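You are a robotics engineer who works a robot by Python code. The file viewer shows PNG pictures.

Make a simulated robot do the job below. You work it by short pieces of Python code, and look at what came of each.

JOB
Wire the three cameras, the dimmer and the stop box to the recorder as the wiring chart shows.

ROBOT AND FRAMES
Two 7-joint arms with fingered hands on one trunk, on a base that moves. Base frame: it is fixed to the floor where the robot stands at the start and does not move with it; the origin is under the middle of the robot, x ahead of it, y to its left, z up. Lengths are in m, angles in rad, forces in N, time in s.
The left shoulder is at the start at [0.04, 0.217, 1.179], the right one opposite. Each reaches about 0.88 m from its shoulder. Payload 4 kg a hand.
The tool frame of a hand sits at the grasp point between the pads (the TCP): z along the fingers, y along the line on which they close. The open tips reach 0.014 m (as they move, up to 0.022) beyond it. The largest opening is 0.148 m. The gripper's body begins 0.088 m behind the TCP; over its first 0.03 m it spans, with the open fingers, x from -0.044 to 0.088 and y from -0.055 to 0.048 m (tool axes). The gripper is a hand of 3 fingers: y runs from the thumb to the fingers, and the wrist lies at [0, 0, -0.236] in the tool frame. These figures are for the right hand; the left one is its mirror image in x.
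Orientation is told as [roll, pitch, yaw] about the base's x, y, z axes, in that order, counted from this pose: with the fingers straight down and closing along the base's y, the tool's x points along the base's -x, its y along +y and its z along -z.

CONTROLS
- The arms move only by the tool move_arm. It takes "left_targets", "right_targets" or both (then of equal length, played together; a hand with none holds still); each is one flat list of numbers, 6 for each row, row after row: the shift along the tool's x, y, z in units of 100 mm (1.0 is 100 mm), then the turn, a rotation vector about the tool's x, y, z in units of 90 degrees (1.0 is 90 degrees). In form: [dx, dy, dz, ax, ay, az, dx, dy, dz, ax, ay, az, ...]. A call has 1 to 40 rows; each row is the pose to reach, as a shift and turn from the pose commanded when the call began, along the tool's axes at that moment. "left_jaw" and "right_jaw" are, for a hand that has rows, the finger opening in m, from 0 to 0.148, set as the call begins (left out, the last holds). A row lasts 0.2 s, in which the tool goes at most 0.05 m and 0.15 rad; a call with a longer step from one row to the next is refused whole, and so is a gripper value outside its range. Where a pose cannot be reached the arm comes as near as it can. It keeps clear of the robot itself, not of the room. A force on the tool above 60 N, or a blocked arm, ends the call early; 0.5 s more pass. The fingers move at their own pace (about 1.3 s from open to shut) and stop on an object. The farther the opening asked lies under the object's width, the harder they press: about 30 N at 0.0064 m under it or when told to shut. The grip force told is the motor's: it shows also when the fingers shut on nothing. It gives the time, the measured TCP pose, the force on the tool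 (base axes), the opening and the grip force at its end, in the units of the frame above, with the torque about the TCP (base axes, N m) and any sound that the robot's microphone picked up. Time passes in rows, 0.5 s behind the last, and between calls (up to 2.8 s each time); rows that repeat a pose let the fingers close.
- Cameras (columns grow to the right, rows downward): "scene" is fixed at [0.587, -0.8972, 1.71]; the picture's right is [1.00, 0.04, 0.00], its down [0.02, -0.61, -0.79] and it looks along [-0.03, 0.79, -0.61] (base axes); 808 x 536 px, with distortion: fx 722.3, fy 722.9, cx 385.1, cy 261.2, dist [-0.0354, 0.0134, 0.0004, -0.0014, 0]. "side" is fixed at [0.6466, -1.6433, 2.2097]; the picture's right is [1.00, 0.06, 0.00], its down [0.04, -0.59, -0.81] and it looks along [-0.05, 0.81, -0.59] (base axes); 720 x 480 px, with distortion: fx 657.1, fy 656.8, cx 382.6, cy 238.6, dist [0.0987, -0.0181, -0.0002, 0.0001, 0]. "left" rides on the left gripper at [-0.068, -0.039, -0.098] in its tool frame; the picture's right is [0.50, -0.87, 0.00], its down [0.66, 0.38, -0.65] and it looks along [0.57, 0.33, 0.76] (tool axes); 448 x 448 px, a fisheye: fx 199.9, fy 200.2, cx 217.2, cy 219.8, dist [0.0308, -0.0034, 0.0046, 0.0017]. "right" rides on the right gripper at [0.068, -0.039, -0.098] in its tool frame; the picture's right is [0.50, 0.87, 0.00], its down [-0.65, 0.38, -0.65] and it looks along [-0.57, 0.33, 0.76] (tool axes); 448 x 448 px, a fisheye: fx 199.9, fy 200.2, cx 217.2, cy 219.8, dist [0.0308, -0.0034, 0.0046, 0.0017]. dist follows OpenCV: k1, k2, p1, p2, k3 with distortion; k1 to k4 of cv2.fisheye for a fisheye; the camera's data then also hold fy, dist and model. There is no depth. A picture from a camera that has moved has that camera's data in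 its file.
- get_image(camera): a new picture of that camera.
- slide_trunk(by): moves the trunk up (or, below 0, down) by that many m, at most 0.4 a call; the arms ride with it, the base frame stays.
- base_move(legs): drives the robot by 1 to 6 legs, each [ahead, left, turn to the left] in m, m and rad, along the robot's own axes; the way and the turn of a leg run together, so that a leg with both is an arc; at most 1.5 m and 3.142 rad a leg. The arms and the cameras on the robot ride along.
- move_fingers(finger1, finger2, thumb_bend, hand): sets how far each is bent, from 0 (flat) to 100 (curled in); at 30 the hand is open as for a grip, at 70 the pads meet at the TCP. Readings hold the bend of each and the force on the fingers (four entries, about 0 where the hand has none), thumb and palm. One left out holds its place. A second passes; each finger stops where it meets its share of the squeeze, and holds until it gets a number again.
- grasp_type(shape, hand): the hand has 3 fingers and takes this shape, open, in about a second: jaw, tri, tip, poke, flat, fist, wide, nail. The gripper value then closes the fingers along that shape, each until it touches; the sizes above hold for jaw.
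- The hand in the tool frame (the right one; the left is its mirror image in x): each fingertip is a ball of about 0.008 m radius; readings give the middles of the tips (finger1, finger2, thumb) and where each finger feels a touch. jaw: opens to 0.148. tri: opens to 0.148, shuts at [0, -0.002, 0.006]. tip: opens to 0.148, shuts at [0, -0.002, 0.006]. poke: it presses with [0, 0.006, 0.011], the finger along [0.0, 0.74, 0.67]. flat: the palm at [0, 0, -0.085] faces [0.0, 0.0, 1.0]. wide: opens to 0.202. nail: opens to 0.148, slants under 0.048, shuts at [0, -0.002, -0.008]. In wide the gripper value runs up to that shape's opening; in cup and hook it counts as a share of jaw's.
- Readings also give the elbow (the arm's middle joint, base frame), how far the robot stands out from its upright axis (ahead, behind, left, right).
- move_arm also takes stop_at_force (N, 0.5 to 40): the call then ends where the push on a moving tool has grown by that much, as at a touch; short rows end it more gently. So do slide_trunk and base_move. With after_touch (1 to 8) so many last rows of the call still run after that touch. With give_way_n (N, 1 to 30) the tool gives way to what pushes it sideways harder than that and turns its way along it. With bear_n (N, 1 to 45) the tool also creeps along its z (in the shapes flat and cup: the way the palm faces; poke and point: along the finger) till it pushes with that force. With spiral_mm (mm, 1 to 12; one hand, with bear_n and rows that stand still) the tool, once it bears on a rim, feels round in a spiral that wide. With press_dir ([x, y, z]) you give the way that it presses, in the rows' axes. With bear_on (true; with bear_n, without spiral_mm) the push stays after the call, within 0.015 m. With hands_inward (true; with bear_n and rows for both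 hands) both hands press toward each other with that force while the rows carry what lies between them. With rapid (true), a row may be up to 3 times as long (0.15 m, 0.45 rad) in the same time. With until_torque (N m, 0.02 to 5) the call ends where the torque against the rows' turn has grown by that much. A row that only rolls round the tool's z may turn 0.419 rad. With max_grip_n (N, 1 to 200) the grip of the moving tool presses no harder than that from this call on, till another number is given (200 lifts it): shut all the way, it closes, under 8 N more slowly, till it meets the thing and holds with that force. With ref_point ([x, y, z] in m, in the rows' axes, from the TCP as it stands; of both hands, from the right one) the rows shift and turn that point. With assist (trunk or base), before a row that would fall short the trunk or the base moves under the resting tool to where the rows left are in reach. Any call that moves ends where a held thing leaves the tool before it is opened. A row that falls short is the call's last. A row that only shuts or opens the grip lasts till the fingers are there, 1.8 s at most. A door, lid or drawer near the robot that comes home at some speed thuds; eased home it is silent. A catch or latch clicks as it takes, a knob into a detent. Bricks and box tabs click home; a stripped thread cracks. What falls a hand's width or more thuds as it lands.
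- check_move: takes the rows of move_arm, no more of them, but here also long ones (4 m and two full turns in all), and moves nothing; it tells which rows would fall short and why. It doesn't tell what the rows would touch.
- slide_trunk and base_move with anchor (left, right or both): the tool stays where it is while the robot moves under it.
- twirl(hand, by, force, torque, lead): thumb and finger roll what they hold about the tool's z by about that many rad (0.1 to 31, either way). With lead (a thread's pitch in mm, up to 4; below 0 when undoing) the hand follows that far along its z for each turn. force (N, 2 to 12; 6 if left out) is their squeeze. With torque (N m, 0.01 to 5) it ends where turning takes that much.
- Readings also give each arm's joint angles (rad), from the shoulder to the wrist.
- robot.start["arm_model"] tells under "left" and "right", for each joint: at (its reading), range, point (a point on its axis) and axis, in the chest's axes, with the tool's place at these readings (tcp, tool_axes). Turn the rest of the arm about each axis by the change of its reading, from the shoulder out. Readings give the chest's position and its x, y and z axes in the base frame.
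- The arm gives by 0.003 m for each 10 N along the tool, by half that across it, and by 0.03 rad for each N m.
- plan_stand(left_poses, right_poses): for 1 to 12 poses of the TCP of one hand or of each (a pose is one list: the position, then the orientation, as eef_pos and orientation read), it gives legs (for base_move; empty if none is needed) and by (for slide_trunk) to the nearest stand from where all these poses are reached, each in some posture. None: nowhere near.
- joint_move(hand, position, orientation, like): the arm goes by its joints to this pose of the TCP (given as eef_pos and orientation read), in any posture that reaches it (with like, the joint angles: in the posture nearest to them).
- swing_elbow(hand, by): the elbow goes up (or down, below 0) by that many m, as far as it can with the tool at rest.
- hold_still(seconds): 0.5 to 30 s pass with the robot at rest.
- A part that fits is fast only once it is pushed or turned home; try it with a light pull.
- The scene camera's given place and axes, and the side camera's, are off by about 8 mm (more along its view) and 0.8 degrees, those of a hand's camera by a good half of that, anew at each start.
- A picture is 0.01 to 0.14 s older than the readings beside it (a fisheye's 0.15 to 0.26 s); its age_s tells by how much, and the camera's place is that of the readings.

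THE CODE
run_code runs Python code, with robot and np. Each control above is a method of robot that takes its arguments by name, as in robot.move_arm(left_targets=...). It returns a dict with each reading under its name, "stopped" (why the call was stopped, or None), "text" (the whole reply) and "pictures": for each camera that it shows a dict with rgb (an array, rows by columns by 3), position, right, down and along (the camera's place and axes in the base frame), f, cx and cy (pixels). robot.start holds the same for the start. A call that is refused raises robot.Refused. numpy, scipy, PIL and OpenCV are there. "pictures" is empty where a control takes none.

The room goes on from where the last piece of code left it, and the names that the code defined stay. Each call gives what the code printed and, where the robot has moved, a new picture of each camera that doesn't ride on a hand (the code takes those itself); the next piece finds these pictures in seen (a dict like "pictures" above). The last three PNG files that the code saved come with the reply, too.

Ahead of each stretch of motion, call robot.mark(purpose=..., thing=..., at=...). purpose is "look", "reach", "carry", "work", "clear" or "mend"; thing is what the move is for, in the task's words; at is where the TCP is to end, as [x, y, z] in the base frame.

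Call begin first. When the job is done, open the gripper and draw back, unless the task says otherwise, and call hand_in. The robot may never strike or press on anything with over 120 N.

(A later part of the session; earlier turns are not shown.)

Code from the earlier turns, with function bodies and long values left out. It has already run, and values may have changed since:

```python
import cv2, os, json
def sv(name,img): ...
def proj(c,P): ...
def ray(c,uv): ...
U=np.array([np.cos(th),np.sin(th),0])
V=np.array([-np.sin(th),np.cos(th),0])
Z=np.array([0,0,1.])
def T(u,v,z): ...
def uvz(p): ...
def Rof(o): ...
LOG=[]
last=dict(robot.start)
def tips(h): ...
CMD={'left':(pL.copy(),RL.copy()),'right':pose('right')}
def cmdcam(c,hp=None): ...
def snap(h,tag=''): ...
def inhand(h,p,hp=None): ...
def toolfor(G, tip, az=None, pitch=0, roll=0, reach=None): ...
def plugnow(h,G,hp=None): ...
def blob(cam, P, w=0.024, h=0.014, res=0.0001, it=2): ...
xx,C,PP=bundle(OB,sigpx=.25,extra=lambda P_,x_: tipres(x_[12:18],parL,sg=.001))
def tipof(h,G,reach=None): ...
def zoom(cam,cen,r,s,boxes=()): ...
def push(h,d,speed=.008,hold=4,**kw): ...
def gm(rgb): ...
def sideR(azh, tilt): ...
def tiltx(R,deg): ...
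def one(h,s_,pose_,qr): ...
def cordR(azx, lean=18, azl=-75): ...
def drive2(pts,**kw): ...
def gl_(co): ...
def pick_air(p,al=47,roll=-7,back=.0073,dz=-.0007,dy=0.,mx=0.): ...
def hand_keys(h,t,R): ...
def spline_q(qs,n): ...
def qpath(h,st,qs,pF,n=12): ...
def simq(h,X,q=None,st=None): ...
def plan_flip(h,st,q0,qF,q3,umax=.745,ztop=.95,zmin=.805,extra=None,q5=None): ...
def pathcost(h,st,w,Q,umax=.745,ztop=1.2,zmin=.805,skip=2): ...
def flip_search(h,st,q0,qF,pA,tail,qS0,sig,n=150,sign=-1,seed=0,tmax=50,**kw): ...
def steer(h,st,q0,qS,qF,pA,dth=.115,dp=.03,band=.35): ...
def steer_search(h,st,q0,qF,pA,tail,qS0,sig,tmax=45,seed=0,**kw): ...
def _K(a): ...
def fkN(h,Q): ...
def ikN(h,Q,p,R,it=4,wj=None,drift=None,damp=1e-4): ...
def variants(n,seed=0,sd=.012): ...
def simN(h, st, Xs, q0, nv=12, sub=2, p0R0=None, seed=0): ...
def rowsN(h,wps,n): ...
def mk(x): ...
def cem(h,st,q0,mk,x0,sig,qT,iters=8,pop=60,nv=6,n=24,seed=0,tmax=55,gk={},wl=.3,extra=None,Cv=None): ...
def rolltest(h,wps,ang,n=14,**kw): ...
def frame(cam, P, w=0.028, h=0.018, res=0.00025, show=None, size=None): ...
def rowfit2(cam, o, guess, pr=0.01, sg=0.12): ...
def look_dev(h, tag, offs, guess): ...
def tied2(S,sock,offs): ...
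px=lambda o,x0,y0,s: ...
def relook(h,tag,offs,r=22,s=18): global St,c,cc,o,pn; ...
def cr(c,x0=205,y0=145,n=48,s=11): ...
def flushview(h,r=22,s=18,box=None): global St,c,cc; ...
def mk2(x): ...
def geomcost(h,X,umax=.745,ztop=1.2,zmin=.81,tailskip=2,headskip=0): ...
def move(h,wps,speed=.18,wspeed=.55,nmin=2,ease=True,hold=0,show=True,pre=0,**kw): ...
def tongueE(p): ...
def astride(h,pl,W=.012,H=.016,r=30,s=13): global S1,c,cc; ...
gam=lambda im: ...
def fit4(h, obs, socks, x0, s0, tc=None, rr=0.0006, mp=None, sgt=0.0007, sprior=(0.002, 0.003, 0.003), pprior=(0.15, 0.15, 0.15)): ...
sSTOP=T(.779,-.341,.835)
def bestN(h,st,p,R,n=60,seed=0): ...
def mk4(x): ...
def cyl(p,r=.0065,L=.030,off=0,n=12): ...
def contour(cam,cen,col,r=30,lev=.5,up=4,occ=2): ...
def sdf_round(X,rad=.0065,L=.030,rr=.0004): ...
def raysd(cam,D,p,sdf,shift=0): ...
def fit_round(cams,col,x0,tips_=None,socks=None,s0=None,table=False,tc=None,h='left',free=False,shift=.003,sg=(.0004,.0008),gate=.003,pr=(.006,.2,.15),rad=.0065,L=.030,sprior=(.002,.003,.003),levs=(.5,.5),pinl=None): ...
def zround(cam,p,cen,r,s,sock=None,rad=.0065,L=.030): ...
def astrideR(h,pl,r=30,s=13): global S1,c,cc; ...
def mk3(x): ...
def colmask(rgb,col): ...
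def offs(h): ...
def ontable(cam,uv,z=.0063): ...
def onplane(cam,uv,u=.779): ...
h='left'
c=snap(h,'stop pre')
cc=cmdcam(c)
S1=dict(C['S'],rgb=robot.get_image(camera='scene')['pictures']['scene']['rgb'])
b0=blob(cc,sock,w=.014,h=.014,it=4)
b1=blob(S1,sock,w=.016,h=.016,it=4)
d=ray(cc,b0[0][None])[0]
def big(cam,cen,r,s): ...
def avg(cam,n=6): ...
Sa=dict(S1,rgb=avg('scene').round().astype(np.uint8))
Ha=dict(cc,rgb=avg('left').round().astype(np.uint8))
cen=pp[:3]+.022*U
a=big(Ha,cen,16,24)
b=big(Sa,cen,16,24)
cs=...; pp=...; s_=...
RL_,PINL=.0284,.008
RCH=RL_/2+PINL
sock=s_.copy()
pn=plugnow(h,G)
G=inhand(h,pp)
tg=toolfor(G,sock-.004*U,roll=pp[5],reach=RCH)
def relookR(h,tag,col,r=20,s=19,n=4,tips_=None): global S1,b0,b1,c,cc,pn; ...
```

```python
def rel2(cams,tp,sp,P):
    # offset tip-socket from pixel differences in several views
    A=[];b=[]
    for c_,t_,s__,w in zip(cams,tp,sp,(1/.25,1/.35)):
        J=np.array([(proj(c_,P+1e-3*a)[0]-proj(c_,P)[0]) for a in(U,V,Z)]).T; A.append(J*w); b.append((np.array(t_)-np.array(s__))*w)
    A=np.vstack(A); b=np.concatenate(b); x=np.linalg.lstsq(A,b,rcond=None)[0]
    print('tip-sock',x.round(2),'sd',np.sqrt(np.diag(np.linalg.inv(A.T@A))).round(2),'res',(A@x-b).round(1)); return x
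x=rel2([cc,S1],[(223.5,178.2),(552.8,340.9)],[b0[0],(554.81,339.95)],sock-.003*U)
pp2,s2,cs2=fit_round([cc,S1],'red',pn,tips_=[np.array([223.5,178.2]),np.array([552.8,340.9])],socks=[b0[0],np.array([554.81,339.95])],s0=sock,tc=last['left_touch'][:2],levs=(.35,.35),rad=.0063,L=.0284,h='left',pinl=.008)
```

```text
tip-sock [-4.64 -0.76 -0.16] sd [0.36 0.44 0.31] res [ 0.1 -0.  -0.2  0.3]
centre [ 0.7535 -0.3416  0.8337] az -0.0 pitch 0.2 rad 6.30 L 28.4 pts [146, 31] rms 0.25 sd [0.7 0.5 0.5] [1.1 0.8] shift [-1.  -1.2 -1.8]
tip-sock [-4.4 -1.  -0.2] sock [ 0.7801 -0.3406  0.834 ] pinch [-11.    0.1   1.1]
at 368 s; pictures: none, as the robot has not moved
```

```python
p0,R0=CMD[h]
robot.mark(purpose='work',thing='red lead plug into STOP socket',at=[float(a) for a in p0+T(.012,0,0)])
r=move(h,[(p0+T(.003,.0007,.0003),R0),(p0+T(.008,.0008,.0005),R0)],speed=.008,ease=False,hold=3); tips(h); offs(h)
print(uvz(last['left_mean force']) if last.get('left_mean force') is not None else '')
relookR(h,'stop in','red')
```

```text
t 370.0 left uvz [ 0.7467 -0.3342  0.8457] F [-3.   0.6  0.1] w 0.1104 gf 7.5 q [ 1.15 -0.07 -1.5   1.04  0.56 -1.14 -0.95]
  rows 9 err mm [-2.6  1.8  0.8] rot [-0.001 -0.005 -0.003]
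bend [67.0, 67.0, 14.0] rho [0.0134 0.0129 0.1154] z [ 0.0073  0.0074 -0.0165] ff [7.4, 7.1, 0.0, 0.1, 0.1, 0.0] w 0.1104 gf 7.5 {'left_touch': [[-0.0052, 0.0079, 0.0078], [0.0051, 0.0083, 0.0082], None]}
tips [[-11.6, 6.7, 7.3], [11.3, 6.2, 7.4]] touch-centre [0.1 1.6 0.6] below axis 1.6 F [-3.   0.6  0.1]
[-3.7074  0.3293  0.03  ]
hand blob [219.3841 182.1163] [-0.   -0.53 -0.98] [0.0123 0.0104]
crop origin 202 160 scale 19 size 760 
crop origin 202 160 scale 19 size 760 
crop origin 536 319 scale 19 size 760 
crop origin 536 319 scale 19 size 760 
tip-sock (commanded) [4.  0.8 0.5]
at 370 s; pictures: scene, side, a.png
```

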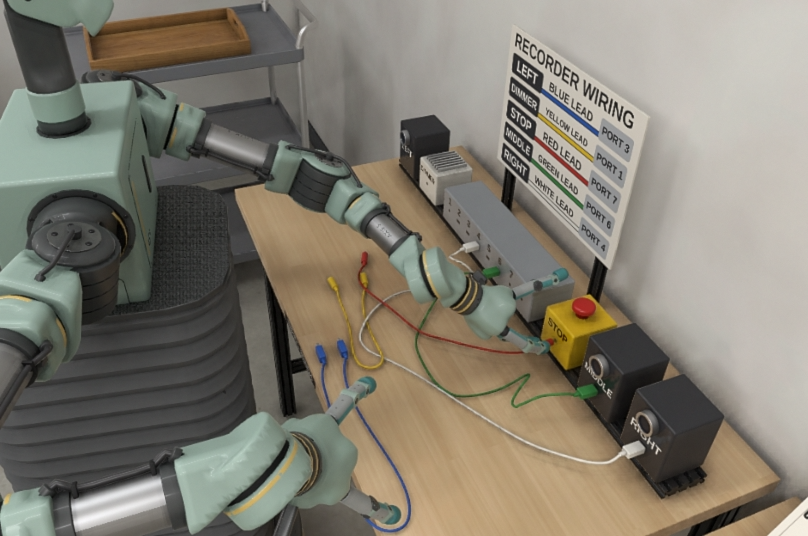

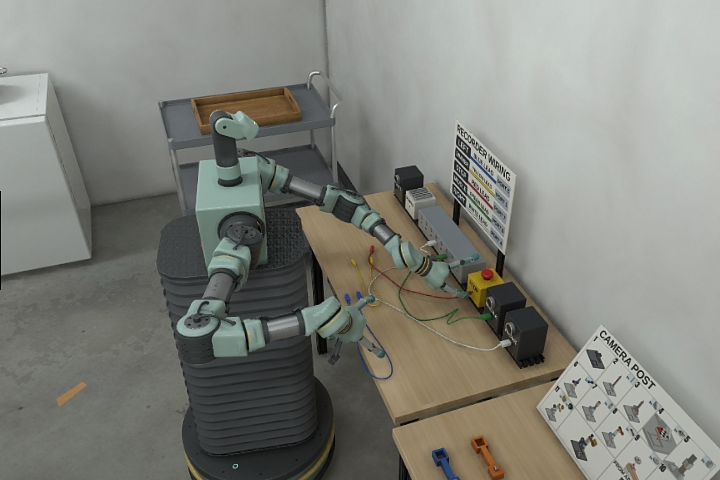

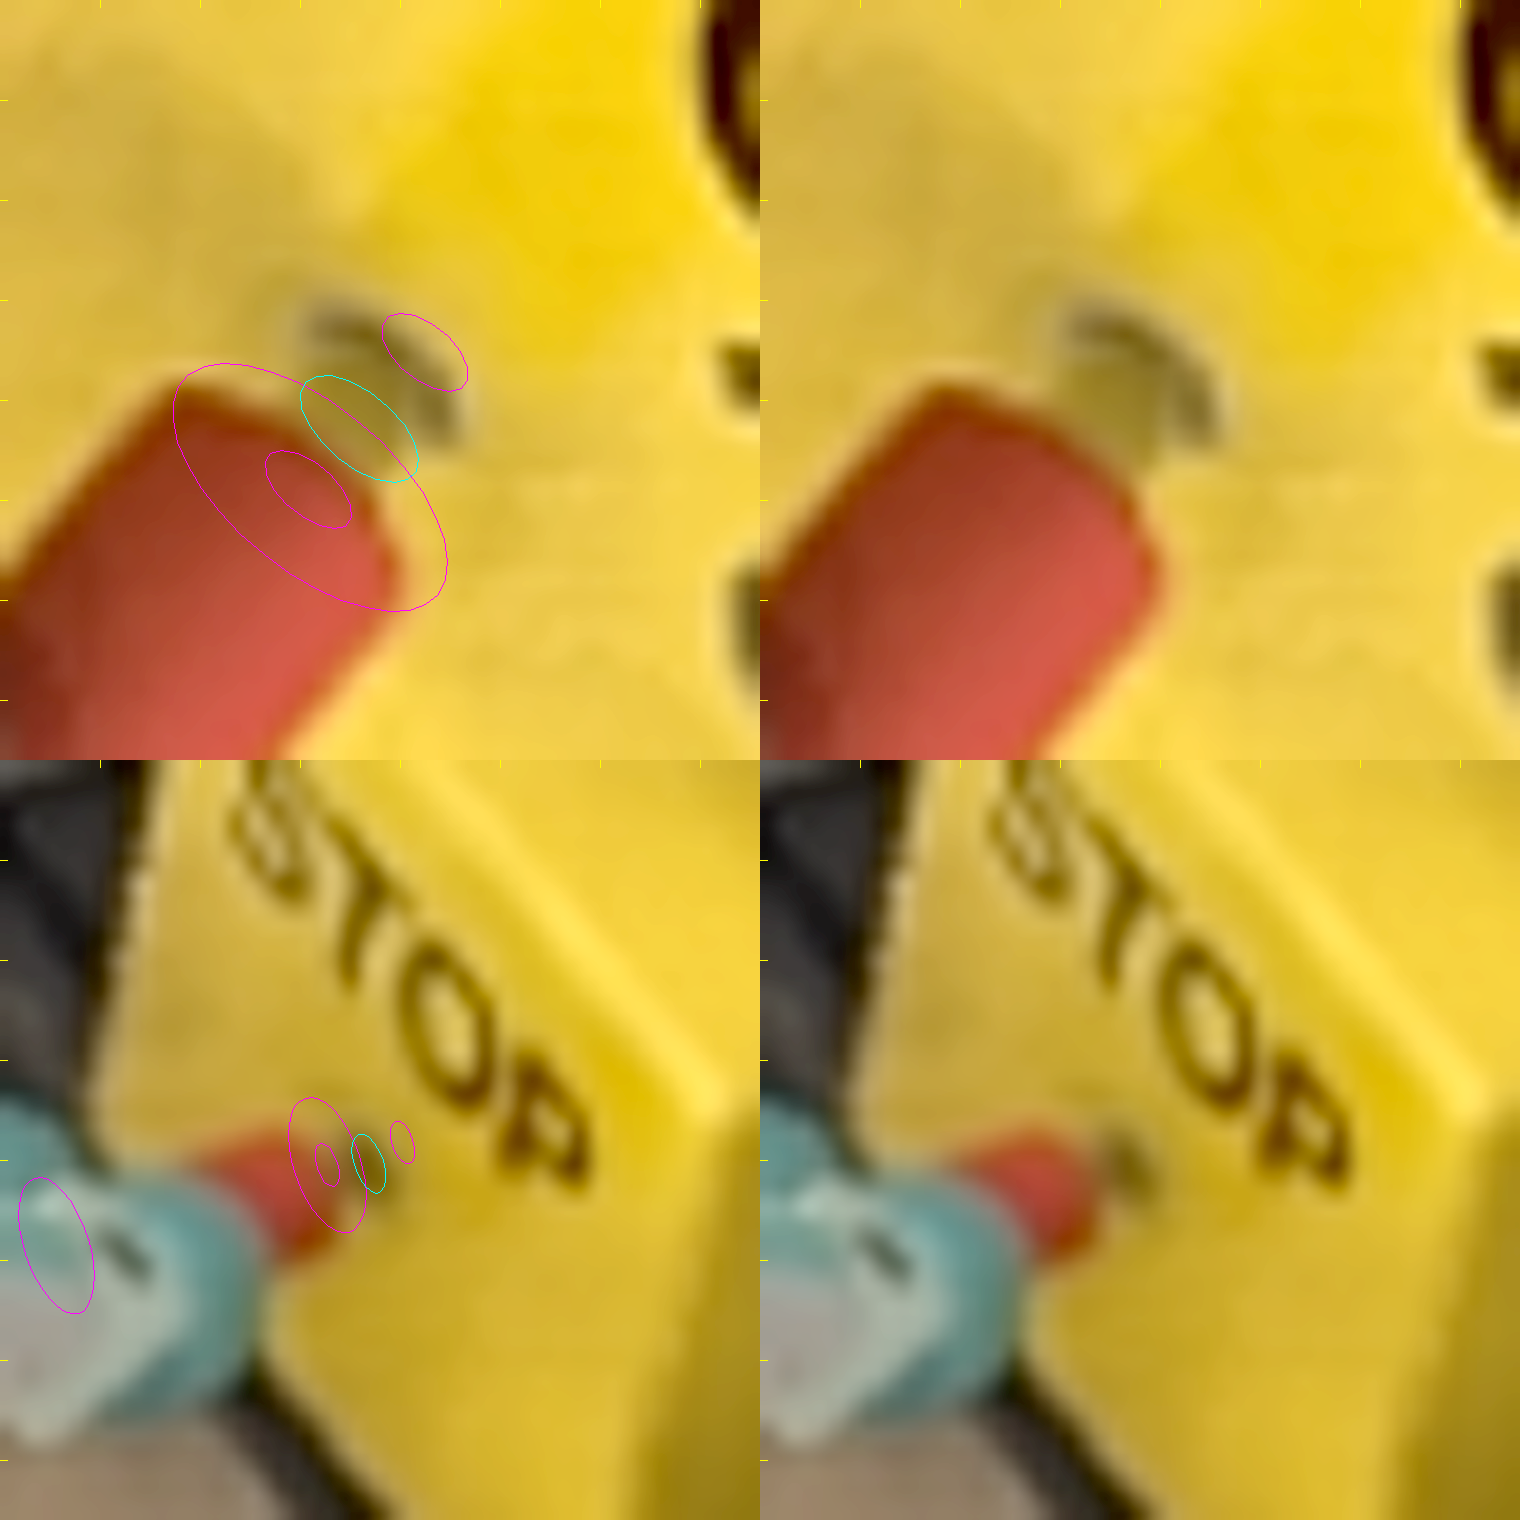

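```python
up=np.array([0,np.sin(np.radians(28)),np.cos(np.radians(28))])
r=push(h,np.array([7,0,0])+1.5*up,hold=3); offs(h); print(uvz(last['left_mean force']))
relookR(h,'stop in2','red')
```

```text
t 371.7 left uvz [ 0.7549 -0.3343  0.847 ] F [-5.  -0.1  1.3] w 0.1109 gf 6.9 q [ 1.16 -0.08 -1.5   1.01  0.57 -1.11 -0.97]
  rows 8 err mm [-1.4  1.   0.8] rot [-0.001 -0.003 -0.004]
bend [67.0, 68.0, 14.0] rho [0.0134 0.0121 0.1154] z [ 0.007   0.0064 -0.0165] ff [7.4, 6.2, 0.1, 0.1, 0.1, 0.0] w 0.1109 gf 6.9 {'left_touch': [[-0.0055, 0.0109, 0.0137], [0.0059, 0.0103, 0.0141], None]}
torque [ 0.031  0.096 -0.03 ] [[-0.0107, 0.0081, 0.007], [0.0098, 0.0071, 0.0064], [0.0002, -0.1154, -0.0165]]
tips [[-10.7, 8.1, 7.0], [9.8, 7.1, 6.4]] touch-centre [0.6 3.  7.2] below axis 7.1 F [-5.  -0.1  1.3]
[-4.8892  0.7465 -0.06  ]
hand blob [212.28   186.6695] [-0.    1.55 -0.89] [0.0124 0.0103]
crop origin 202 160 scale 19 size 760 
crop origin 202 160 scale 19 size 760 
crop origin 539 317 scale 19 size 760 
crop origin 539 317 scale 19 size 760 
tip-sock (commanded) [11.   1.5  1.8]
at 372 s; pictures: scene, side, a.png
```

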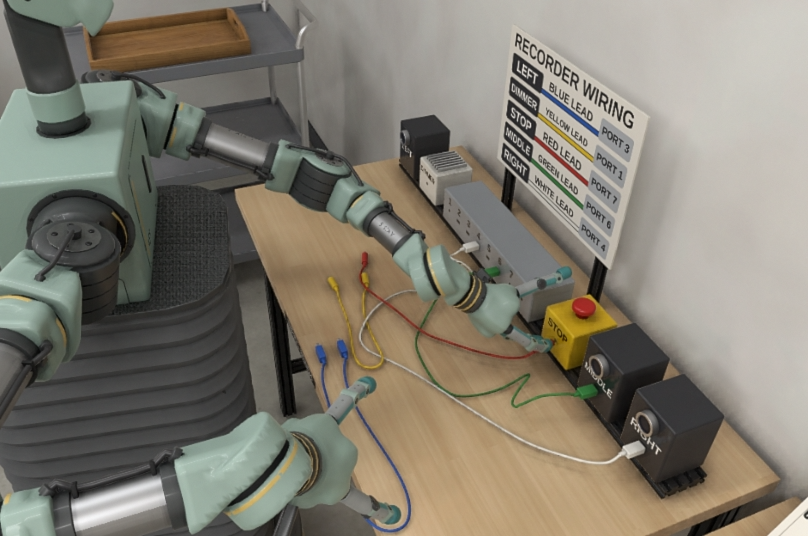

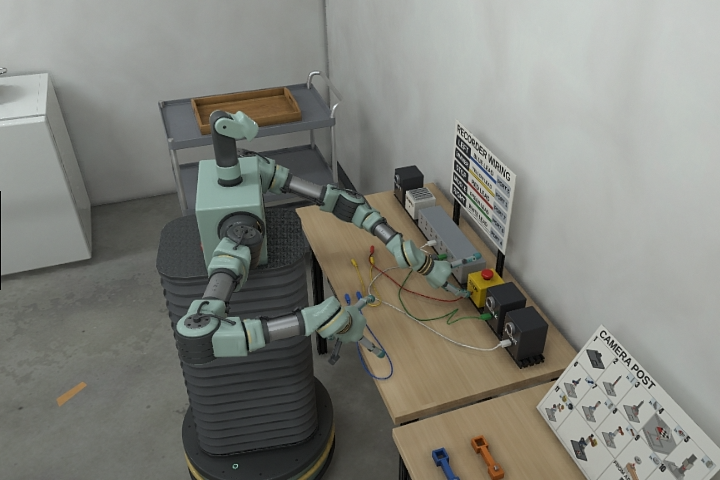

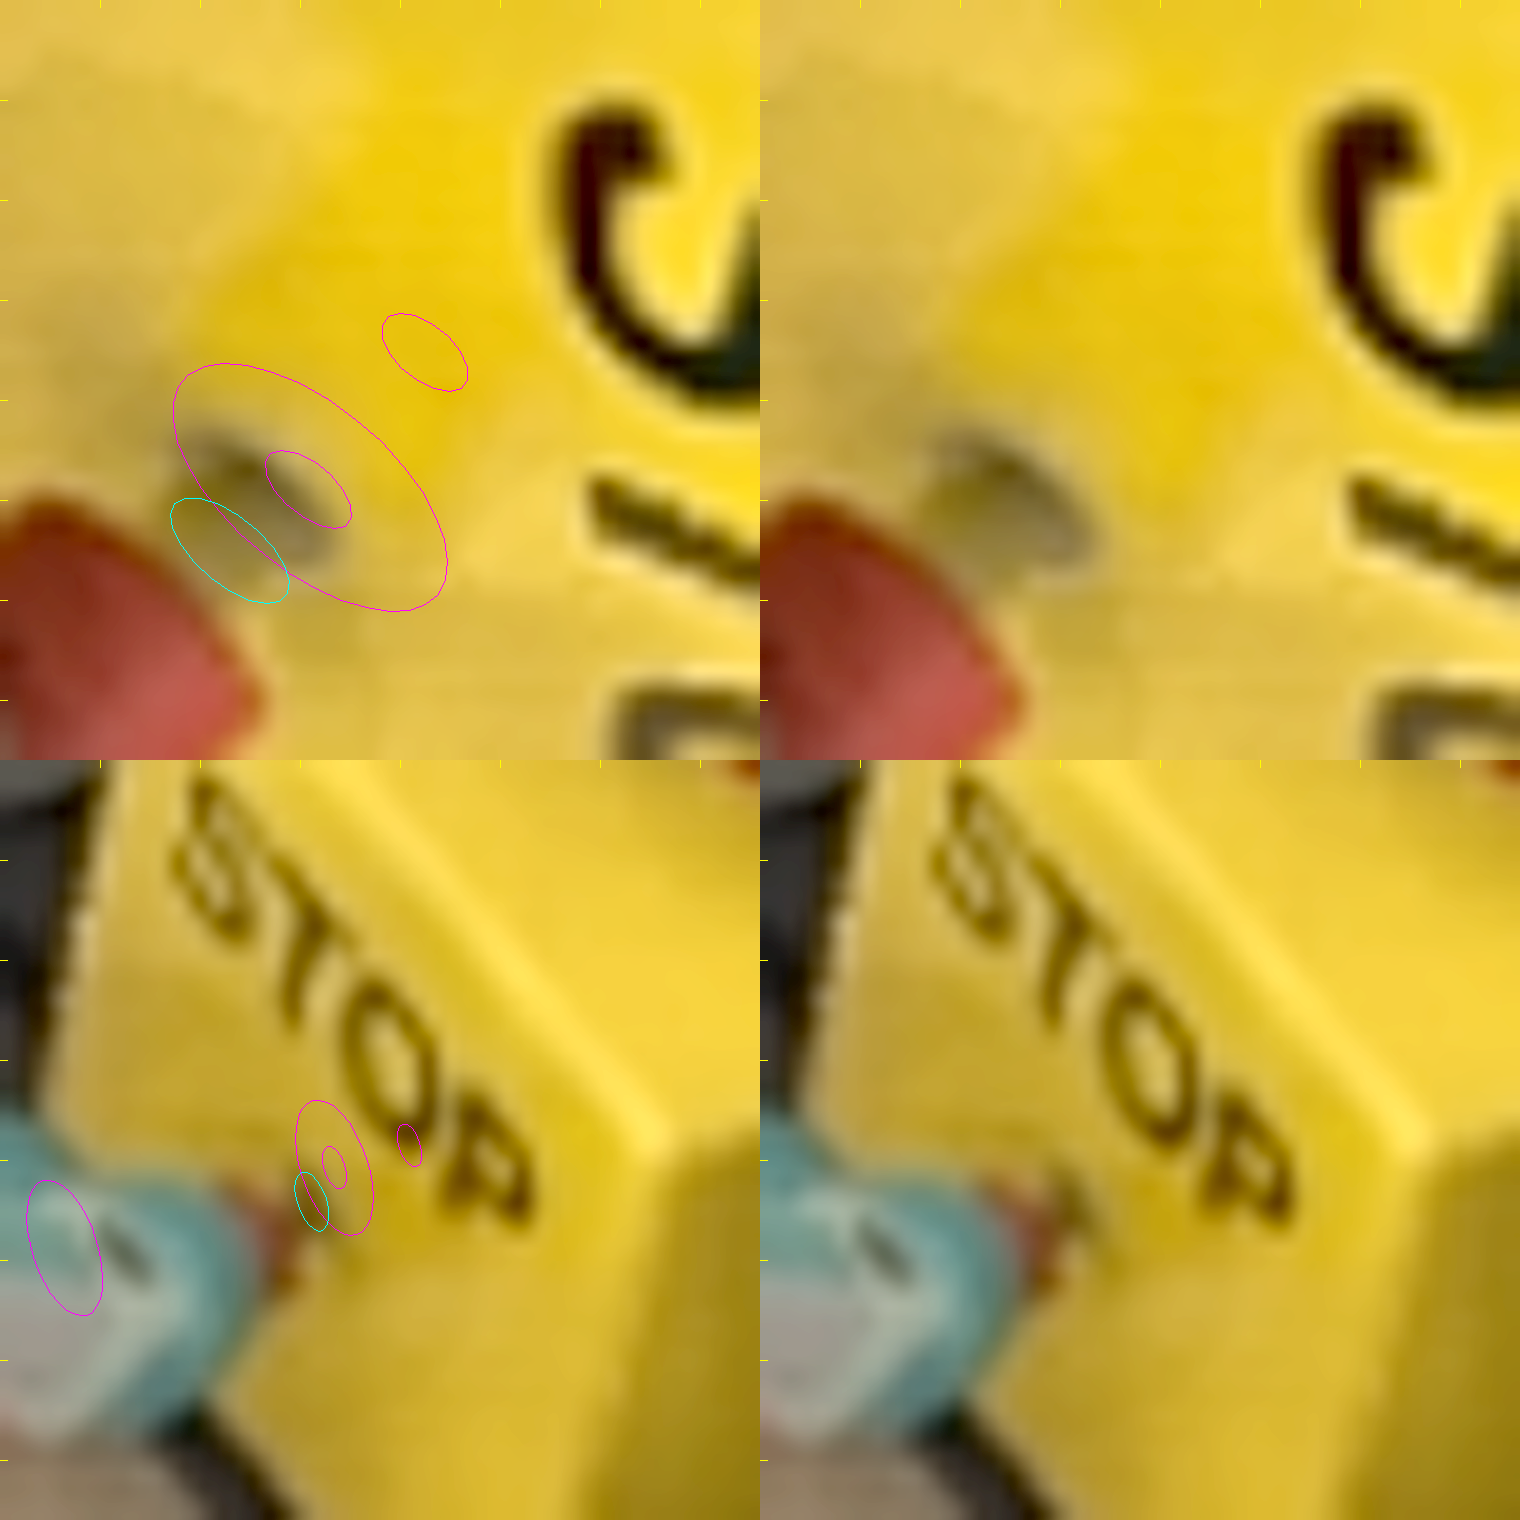

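```python
x0=pp2.copy(); x0[:3]=sock-U*.021-Z*.003; x0[4]=.15
pp3,s3,cs3=fit_round([cc,S1],'red',x0,tc=last['left_touch'][:2],levs=(.35,.35),rad=.0063,L=.0284,h='left',pinl=.008,s0=sock,gate=.004)
cen=pp3[:3]
sv('a.png',np.vstack([np.hstack([zround(cs3[0],pp3,cen,45,8,sock=sock,rad=.0063,L=RL_),gam(zoom(cc,cen,45,8))]),np.hstack([zround(cs3[1],pp3,cen,30,12,sock=sock,rad=.0063,L=RL_),gam(zoom(S1,cen,30,12))])]))
```

```text
centre [ 0.7622 -0.3435  0.8302] az 4.9 pitch 7.6 rad 6.30 L 28.4 pts [144, 0] rms 0.52 sd [0.8 0.6 0.6] [2.3 1.5] shift [-0. -0. -0.]
tip-sock [ 4.4 -0.3 -0.9] sock [ 0.7797 -0.3413  0.834 ] pinch [-2.2  0.2  1.3]
crop origin 150 160 scale 8 size 720 
crop origin 150 160 scale 8 size 720 
crop origin 517 314 scale 12 size 720 
crop origin 517 314 scale 12 size 720
at 372 s; pictures: a.png
```

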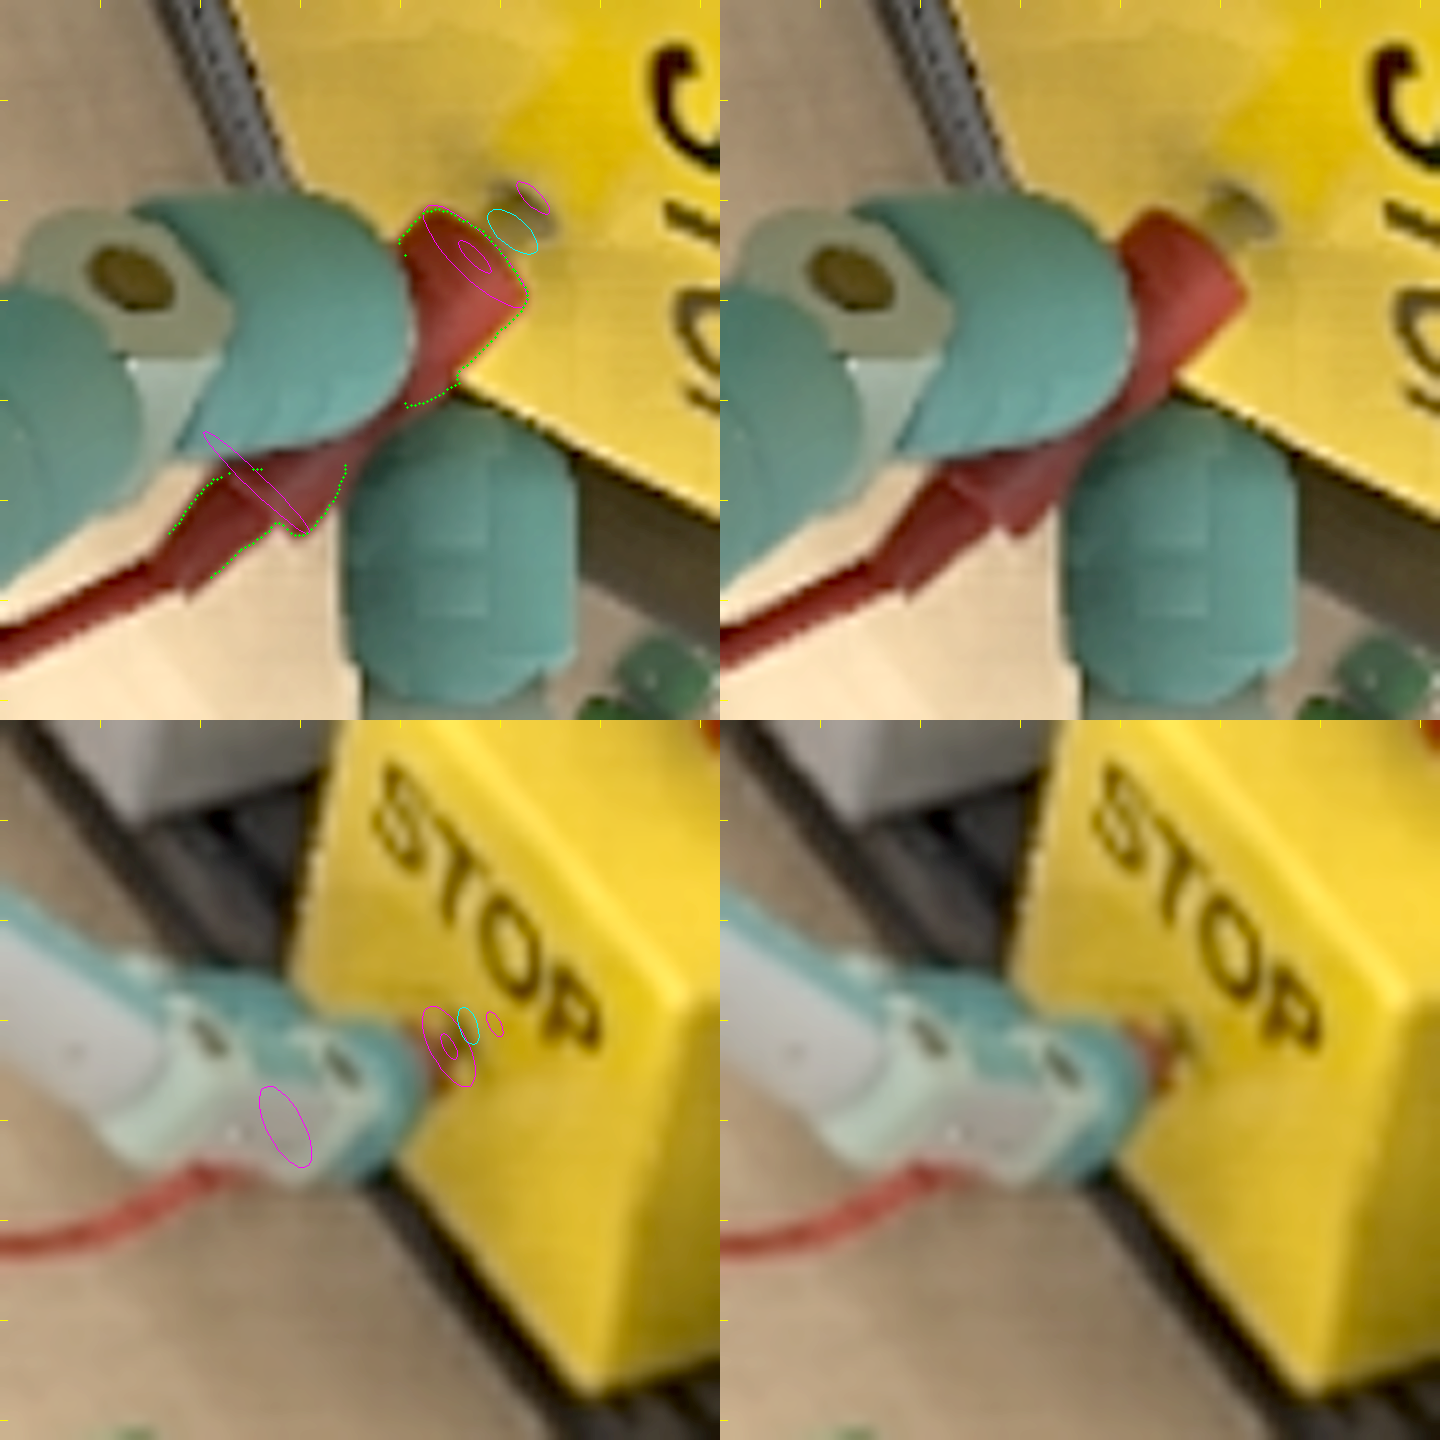

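```python
for e in LOG:
    p=uvz(np.array(e['left_eef_pos']))
    if p[0]>.715 and p[2]>.82 and p[2]<.86:
        t=np.array(e['left_fingertips']); mf=e.get('left_mean force'); tc=e.get('left_touch')
        R=Rof(e['left_orientation']); m=uvz(np.array(e['left_eef_pos'])+R@t[:2].mean(0))
        print(e['clock'],p,'tipmid',m,'F',uvz(mf if mf is not None else e['left_contact_force']).round(1),'ff',e['left_finger forces'][:2],'sep %.1f'%(np.linalg.norm(t[0]-t[1])*1e3), None if not tc or None in tc[:2] else uvz(np.array(e['left_eef_pos'])+R@np.mean(tc[:2],0)))
```

```text
53.8 [ 0.7472 -0.0392  0.8363] tipmid [ 0.734  -0.0432  0.8339] F [ 0.2  0.2 -0.3] ff [0.0, 6.6] sep 36.7 None
56.3 [ 0.7603 -0.0397  0.8378] tipmid [ 0.7479 -0.0441  0.8367] F [-2.6 -0.9  0. ] ff [0.0, 5.9] sep 36.4 None
61.9 [ 0.7589 -0.0377  0.8383] tipmid [ 0.7457 -0.0387  0.8376] F [ 0.   0.1 -0. ] ff [0.0, 5.7] sep 36.4 None
63.1 [ 0.7516 -0.0377  0.8415] tipmid [ 0.7384 -0.0386  0.8408] F [ 0.8  0.5 -1. ] ff [0.0, 5.6] sep 36.4 None
63.5 [ 0.7515 -0.0375  0.8413] tipmid [ 0.7383 -0.0384  0.8406] F [-0.4 -0.2 -0.2] ff [0.1, 5.7] sep 36.4 None
65.0 [ 0.745  -0.0415  0.8389] tipmid [ 0.7325 -0.0456  0.8378] F [0.2 0.4 0.3] ff [0.1, 5.8] sep 36.4 None
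68.9 [ 0.7427 -0.0399  0.8386] tipmid [ 0.7302 -0.0441  0.8375] F [0.1 0.2 0.5] ff [0.1, 5.6] sep 36.4 None
70.9 [ 0.7574 -0.0397  0.8388] tipmid [ 0.7444 -0.0422  0.8378] F [-0.1 -0.2 -0.3] ff [0.0, 5.8] sep 36.4 None
73.6 [ 0.7617 -0.0395  0.8395] tipmid [ 0.7488 -0.042   0.8385] F [ 0.1  0.2 -0.3] ff [0.0, 5.8] sep 36.4 None
74.8 [ 0.761  -0.0407  0.8378] tipmid [ 0.7478 -0.0424  0.8366] F [ 0.3 -0.3  0.8] ff [0.1, 5.6] sep 36.1 None
76.7 [ 0.7614 -0.0399  0.8388] tipmid [ 0.7482 -0.0415  0.8376] F [-1.6  0.3 -0.5] ff [0.0, 6.1] sep 36.1 None
78.4 [ 0.7623 -0.0418  0.836 ] tipmid [ 0.7486 -0.0432  0.8349] F [-2.5 -0.1 -0.2] ff [0.0, 5.3] sep 35.1 None
80.5 [ 0.7646 -0.0393  0.8387] tipmid [ 0.7509 -0.0407  0.8376] F [-3.7 -1.8 -0.4] ff [0.0, 5.8] sep 35.1 None
82.6 [ 0.7642 -0.0362  0.838 ] tipmid [ 0.7503 -0.0387  0.8367] F [-1.6 -1.8 -0.5] ff [0.0, 5.7] sep 35.8 None
84.3 [ 0.765 -0.034  0.838] tipmid [ 0.751  -0.0365  0.8367] F [-3.4 -0.3  0.2] ff [0.1, 5.8] sep 35.8 None
85.1 [ 0.7662 -0.0347  0.8378] tipmid [ 0.7521 -0.0367  0.8366] F [-2.3 -0.2  0.9] ff [0.1, 6.0] sep 35.1 None
86.0 [ 0.7653 -0.0356  0.843 ] tipmid [ 0.7517 -0.0368  0.84  ] F [-2.3  0.4  5.4] ff [0.0, 8.8] sep 37.7 None
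86.7 [ 0.7655 -0.0354  0.843 ] tipmid [ 0.7519 -0.0367  0.84  ] F [-2.   1.3  6.3] ff [0.0, 9.1] sep 37.7 None
88.8 [ 0.7665 -0.0382  0.8439] tipmid [ 0.7523 -0.0401  0.8407] F [ 1.  -0.4  0.9] ff [0.0, 9.7] sep 37.7 None
90.9 [ 0.7679 -0.0373  0.8451] tipmid [ 0.7533 -0.0392  0.8417] F [-5.9  1.6  4.2] ff [0.0, 9.7] sep 37.5 None
92.6 [ 0.7683 -0.0369  0.8449] tipmid [ 0.7537 -0.0387  0.8416] F [-6.5 -0.1  0.2] ff [0.0, 9.5] sep 37.5 None
95.3 [ 0.7669 -0.038   0.8456] tipmid [ 0.7533 -0.0426  0.8403] F [-3.3  1.7  0.4] ff [0.0, 10.3] sep 38.2 None
97.2 [ 0.769  -0.0388  0.847 ] tipmid [ 0.7553 -0.0433  0.8418] F [-7.7  2.2  0.9] ff [0.1, 10.4] sep 38.2 None
98.7 [ 0.7667 -0.0386  0.8463] tipmid [ 0.7527 -0.0435  0.8406] F [-0.5  0.1 -0.8] ff [0.0, 9.9] sep 38.4 None
100.1 [ 0.7666 -0.0383  0.8467] tipmid [ 0.7512 -0.0423  0.8429] F [-0.2 -0.3 -0.9] ff [0.1, 4.8] sep 38.0 None
103.7 [ 0.7683 -0.041   0.8458] tipmid [ 0.7496 -0.0427  0.837 ] F [ 0.1 -0.3 -1.8] ff [0.0, 5.2] sep 35.8 None
135.2 [ 0.7298 -0.0439  0.8402] tipmid [ 0.7308 -0.0443  0.8323] F [ 0.6  0.1 -0.1] ff [13.6, 13.5] sep 17.0 [ 0.7329 -0.0444  0.8312]
136.7 [ 0.7282 -0.0487  0.8438] tipmid [ 0.7291 -0.0491  0.8359] F [-0.1 -0.1 -0.3] ff [13.6, 13.5] sep 17.0 [ 0.7317 -0.0488  0.8347]
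138.8 [ 0.7315 -0.0496  0.8425] tipmid [ 0.7315 -0.0499  0.8338] F [-0.6 -0.3  0.6] ff [13.3, 13.5] sep 15.5 [ 0.7342 -0.0501  0.833 ]
140.6 [ 0.7339 -0.0495  0.8411] tipmid [ 0.7332 -0.0498  0.8303] F [-8.1  1.5 -0.1] ff [17.2, 13.7] sep 16.1 [ 0.7369 -0.0498  0.8294]
142.5 [ 0.7373 -0.0485  0.8449] tipmid [ 0.7352 -0.0488  0.8326] F [-13.2   1.6  -0.9] ff [20.3, 15.9] sep 15.3 [ 0.7394 -0.048   0.8312]
144.4 [ 0.7428 -0.0484  0.8483] tipmid [ 0.7403 -0.0484  0.8352] F [-15.   -0.1  -0.6] ff [17.5, 19.6] sep 15.4 [ 0.7449 -0.0488  0.8329]
145.9 [ 0.7441 -0.0489  0.8484] tipmid [ 0.7403 -0.0491  0.8338] F [-22.    1.2   0.8] ff [21.7, 20.5] sep 16.1 [ 0.7462 -0.049   0.8318]
147.8 [ 0.7393 -0.0488  0.844 ] tipmid [ 0.7397 -0.0493  0.8354] F [ 3.1 -0.2  0.9] ff [11.8, 13.0] sep 15.9 [ 0.7411 -0.0501  0.8345]
148.7 [ 0.7391 -0.0488  0.8426] tipmid [ 0.7376 -0.0484  0.8297] F [ 0.8 -0.4 -0.4] ff [0.1, 0.0] sep 38.3 None
186.2 [ 0.7271 -0.1427  0.8339] tipmid [ 0.7292 -0.1381  0.8346] F [ 0.   0.2 -0.4] ff [5.3, 6.1] sep 17.0 [ 0.7299 -0.1364  0.834 ]
188.1 [ 0.7315 -0.1418  0.8341] tipmid [ 0.7329 -0.136   0.8348] F [-3.6 -0.4 -0.6] ff [5.7, 7.0] sep 17.3 [ 0.7339 -0.1345  0.8342]
190.0 [ 0.7383 -0.1447  0.8347] tipmid [ 0.7379 -0.1362  0.8347] F [-10.3   0.   -1. ] ff [7.8, 8.8] sep 17.2 [ 0.7398 -0.1344  0.8353]
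192.3 [ 0.7457 -0.1485  0.8328] tipmid [ 0.7431 -0.1365  0.8337] F [-20.9  -1.2   1.1] ff [14.4, 12.8] sep 17.5 [ 0.7472 -0.132   0.8336]
194.0 [ 0.7385 -0.1419  0.8355] tipmid [ 0.7398 -0.1363  0.8355] F [ 4.  -1.1 -1.2] ff [3.9, 5.3] sep 17.6 [ 0.741  -0.1343  0.8346]
195.0 [ 0.738  -0.1432  0.835 ] tipmid [ 0.7358 -0.1308  0.8356] F [-0.2  0.3  0. ] ff [0.0, 0.1] sep 38.3 None
266.4 [ 0.7255 -0.4611  0.8361] tipmid [ 0.728  -0.4564  0.8353] F [-0.1 -0.3 -0.7] ff [12.1, 13.7] sep 15.4 [ 0.7287 -0.4576  0.8356]
268.9 [ 0.7301 -0.4635  0.8338] tipmid [ 0.7326 -0.4586  0.8324] F [-2.8  0.  -0.2] ff [11.8, 12.1] sep 15.9 [ 0.735  -0.4594  0.8324]
270.3 [ 0.7289 -0.4618  0.8358] tipmid [ 0.7314 -0.4569  0.8344] F [-0.   0.4 -0.4] ff [11.7, 12.3] sep 15.9 [ 0.7328 -0.4581  0.8348]
272.1 [ 0.7309 -0.4632  0.8357] tipmid [ 0.7329 -0.4575  0.8348] F [-1.6  0.5  0.2] ff [12.1, 13.0] sep 16.9 [ 0.735  -0.4584  0.8343]
274.2 [ 0.7353 -0.464   0.8348] tipmid [ 0.7378 -0.4578  0.8348] F [-10.7   2.1   0.3] ff [11.8, 13.1] sep 15.7 [ 0.7427 -0.457   0.8347]
276.7 [ 0.7435 -0.4656  0.8351] tipmid [ 0.7444 -0.4582  0.8354] F [-20.6   4.8  -0. ] ff [16.9, 20.1] sep 15.5 [ 0.7503 -0.4564  0.8353]
279.2 [ 0.7371 -0.4618  0.8341] tipmid [ 0.7385 -0.4576  0.8353] F [ 3.9  0.5 -1.5] ff [0.1, 7.7] sep 9.9 None
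306.3 [ 0.7258 -0.5759  0.8415] tipmid [ 0.727  -0.5807  0.8355] F [-0.3  0.3 -0.6] ff [5.8, 6.6] sep 16.5 [ 0.7277 -0.5814  0.8351]
308.7 [ 0.7325 -0.575   0.8415] tipmid [ 0.7331 -0.5801  0.8346] F [-2.9  0.1 -0. ] ff [6.3, 7.2] sep 17.0 [ 0.7341 -0.5813  0.8351]
310.7 [ 0.737  -0.5749  0.8389] tipmid [ 0.7367 -0.5792  0.83  ] F [-8.2  0.4 -0.9] ff [7.6, 5.7] sep 18.8 [ 0.739  -0.5794  0.8304]
312.4 [ 0.7392 -0.5727  0.8444] tipmid [ 0.7382 -0.5785  0.8344] F [-12.3   1.4  -1.5] ff [10.3, 5.7] sep 18.8 [ 0.7416 -0.5782  0.8336]
314.5 [ 0.746  -0.5734  0.8479] tipmid [ 0.743  -0.5798  0.8356] F [-18.7   2.5  -0.5] ff [12.9, 8.8] sep 18.2 [ 0.7473 -0.5805  0.835 ]
315.6 [ 0.7475 -0.5729  0.8482] tipmid [ 0.7429 -0.5802  0.8343] F [-22.8   3.3   0.8] ff [14.0, 11.8] sep 17.8 [ 0.7481 -0.5811  0.8349]
318.4 [ 0.7361 -0.5755  0.8424] tipmid [ 0.7387 -0.578   0.836 ] F [ 2.3 -0.4  0.5] ff [0.0, 0.6] sep 19.6 None
366.6 [ 0.7254 -0.3353  0.8468] tipmid [ 0.7266 -0.3396  0.8387] F [-0.1  0.  -0.4] ff [6.6, 6.5] sep 22.6 [ 0.7267 -0.3398  0.8369]
368.1 [ 0.7399 -0.3367  0.8445] tipmid [ 0.7413 -0.341   0.8364] F [ 0.2  0.5 -0.3] ff [6.6, 6.5] sep 22.6 [ 0.7411 -0.3414  0.8349]
370.0 [ 0.7467 -0.3342  0.8457] tipmid [ 0.748  -0.3386  0.8371] F [-3.7  0.3  0. ] ff [7.4, 7.1] sep 22.9 [ 0.7474 -0.3395  0.8357]
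371.7 [ 0.7549 -0.3343  0.847 ] tipmid [ 0.755  -0.3387  0.8379] F [-4.9  0.7 -0.1] ff [7.4, 6.2] sep 20.5 [ 0.7584 -0.3425  0.832 ]
at 372 s; pictures: none, as the robot has not moved
```

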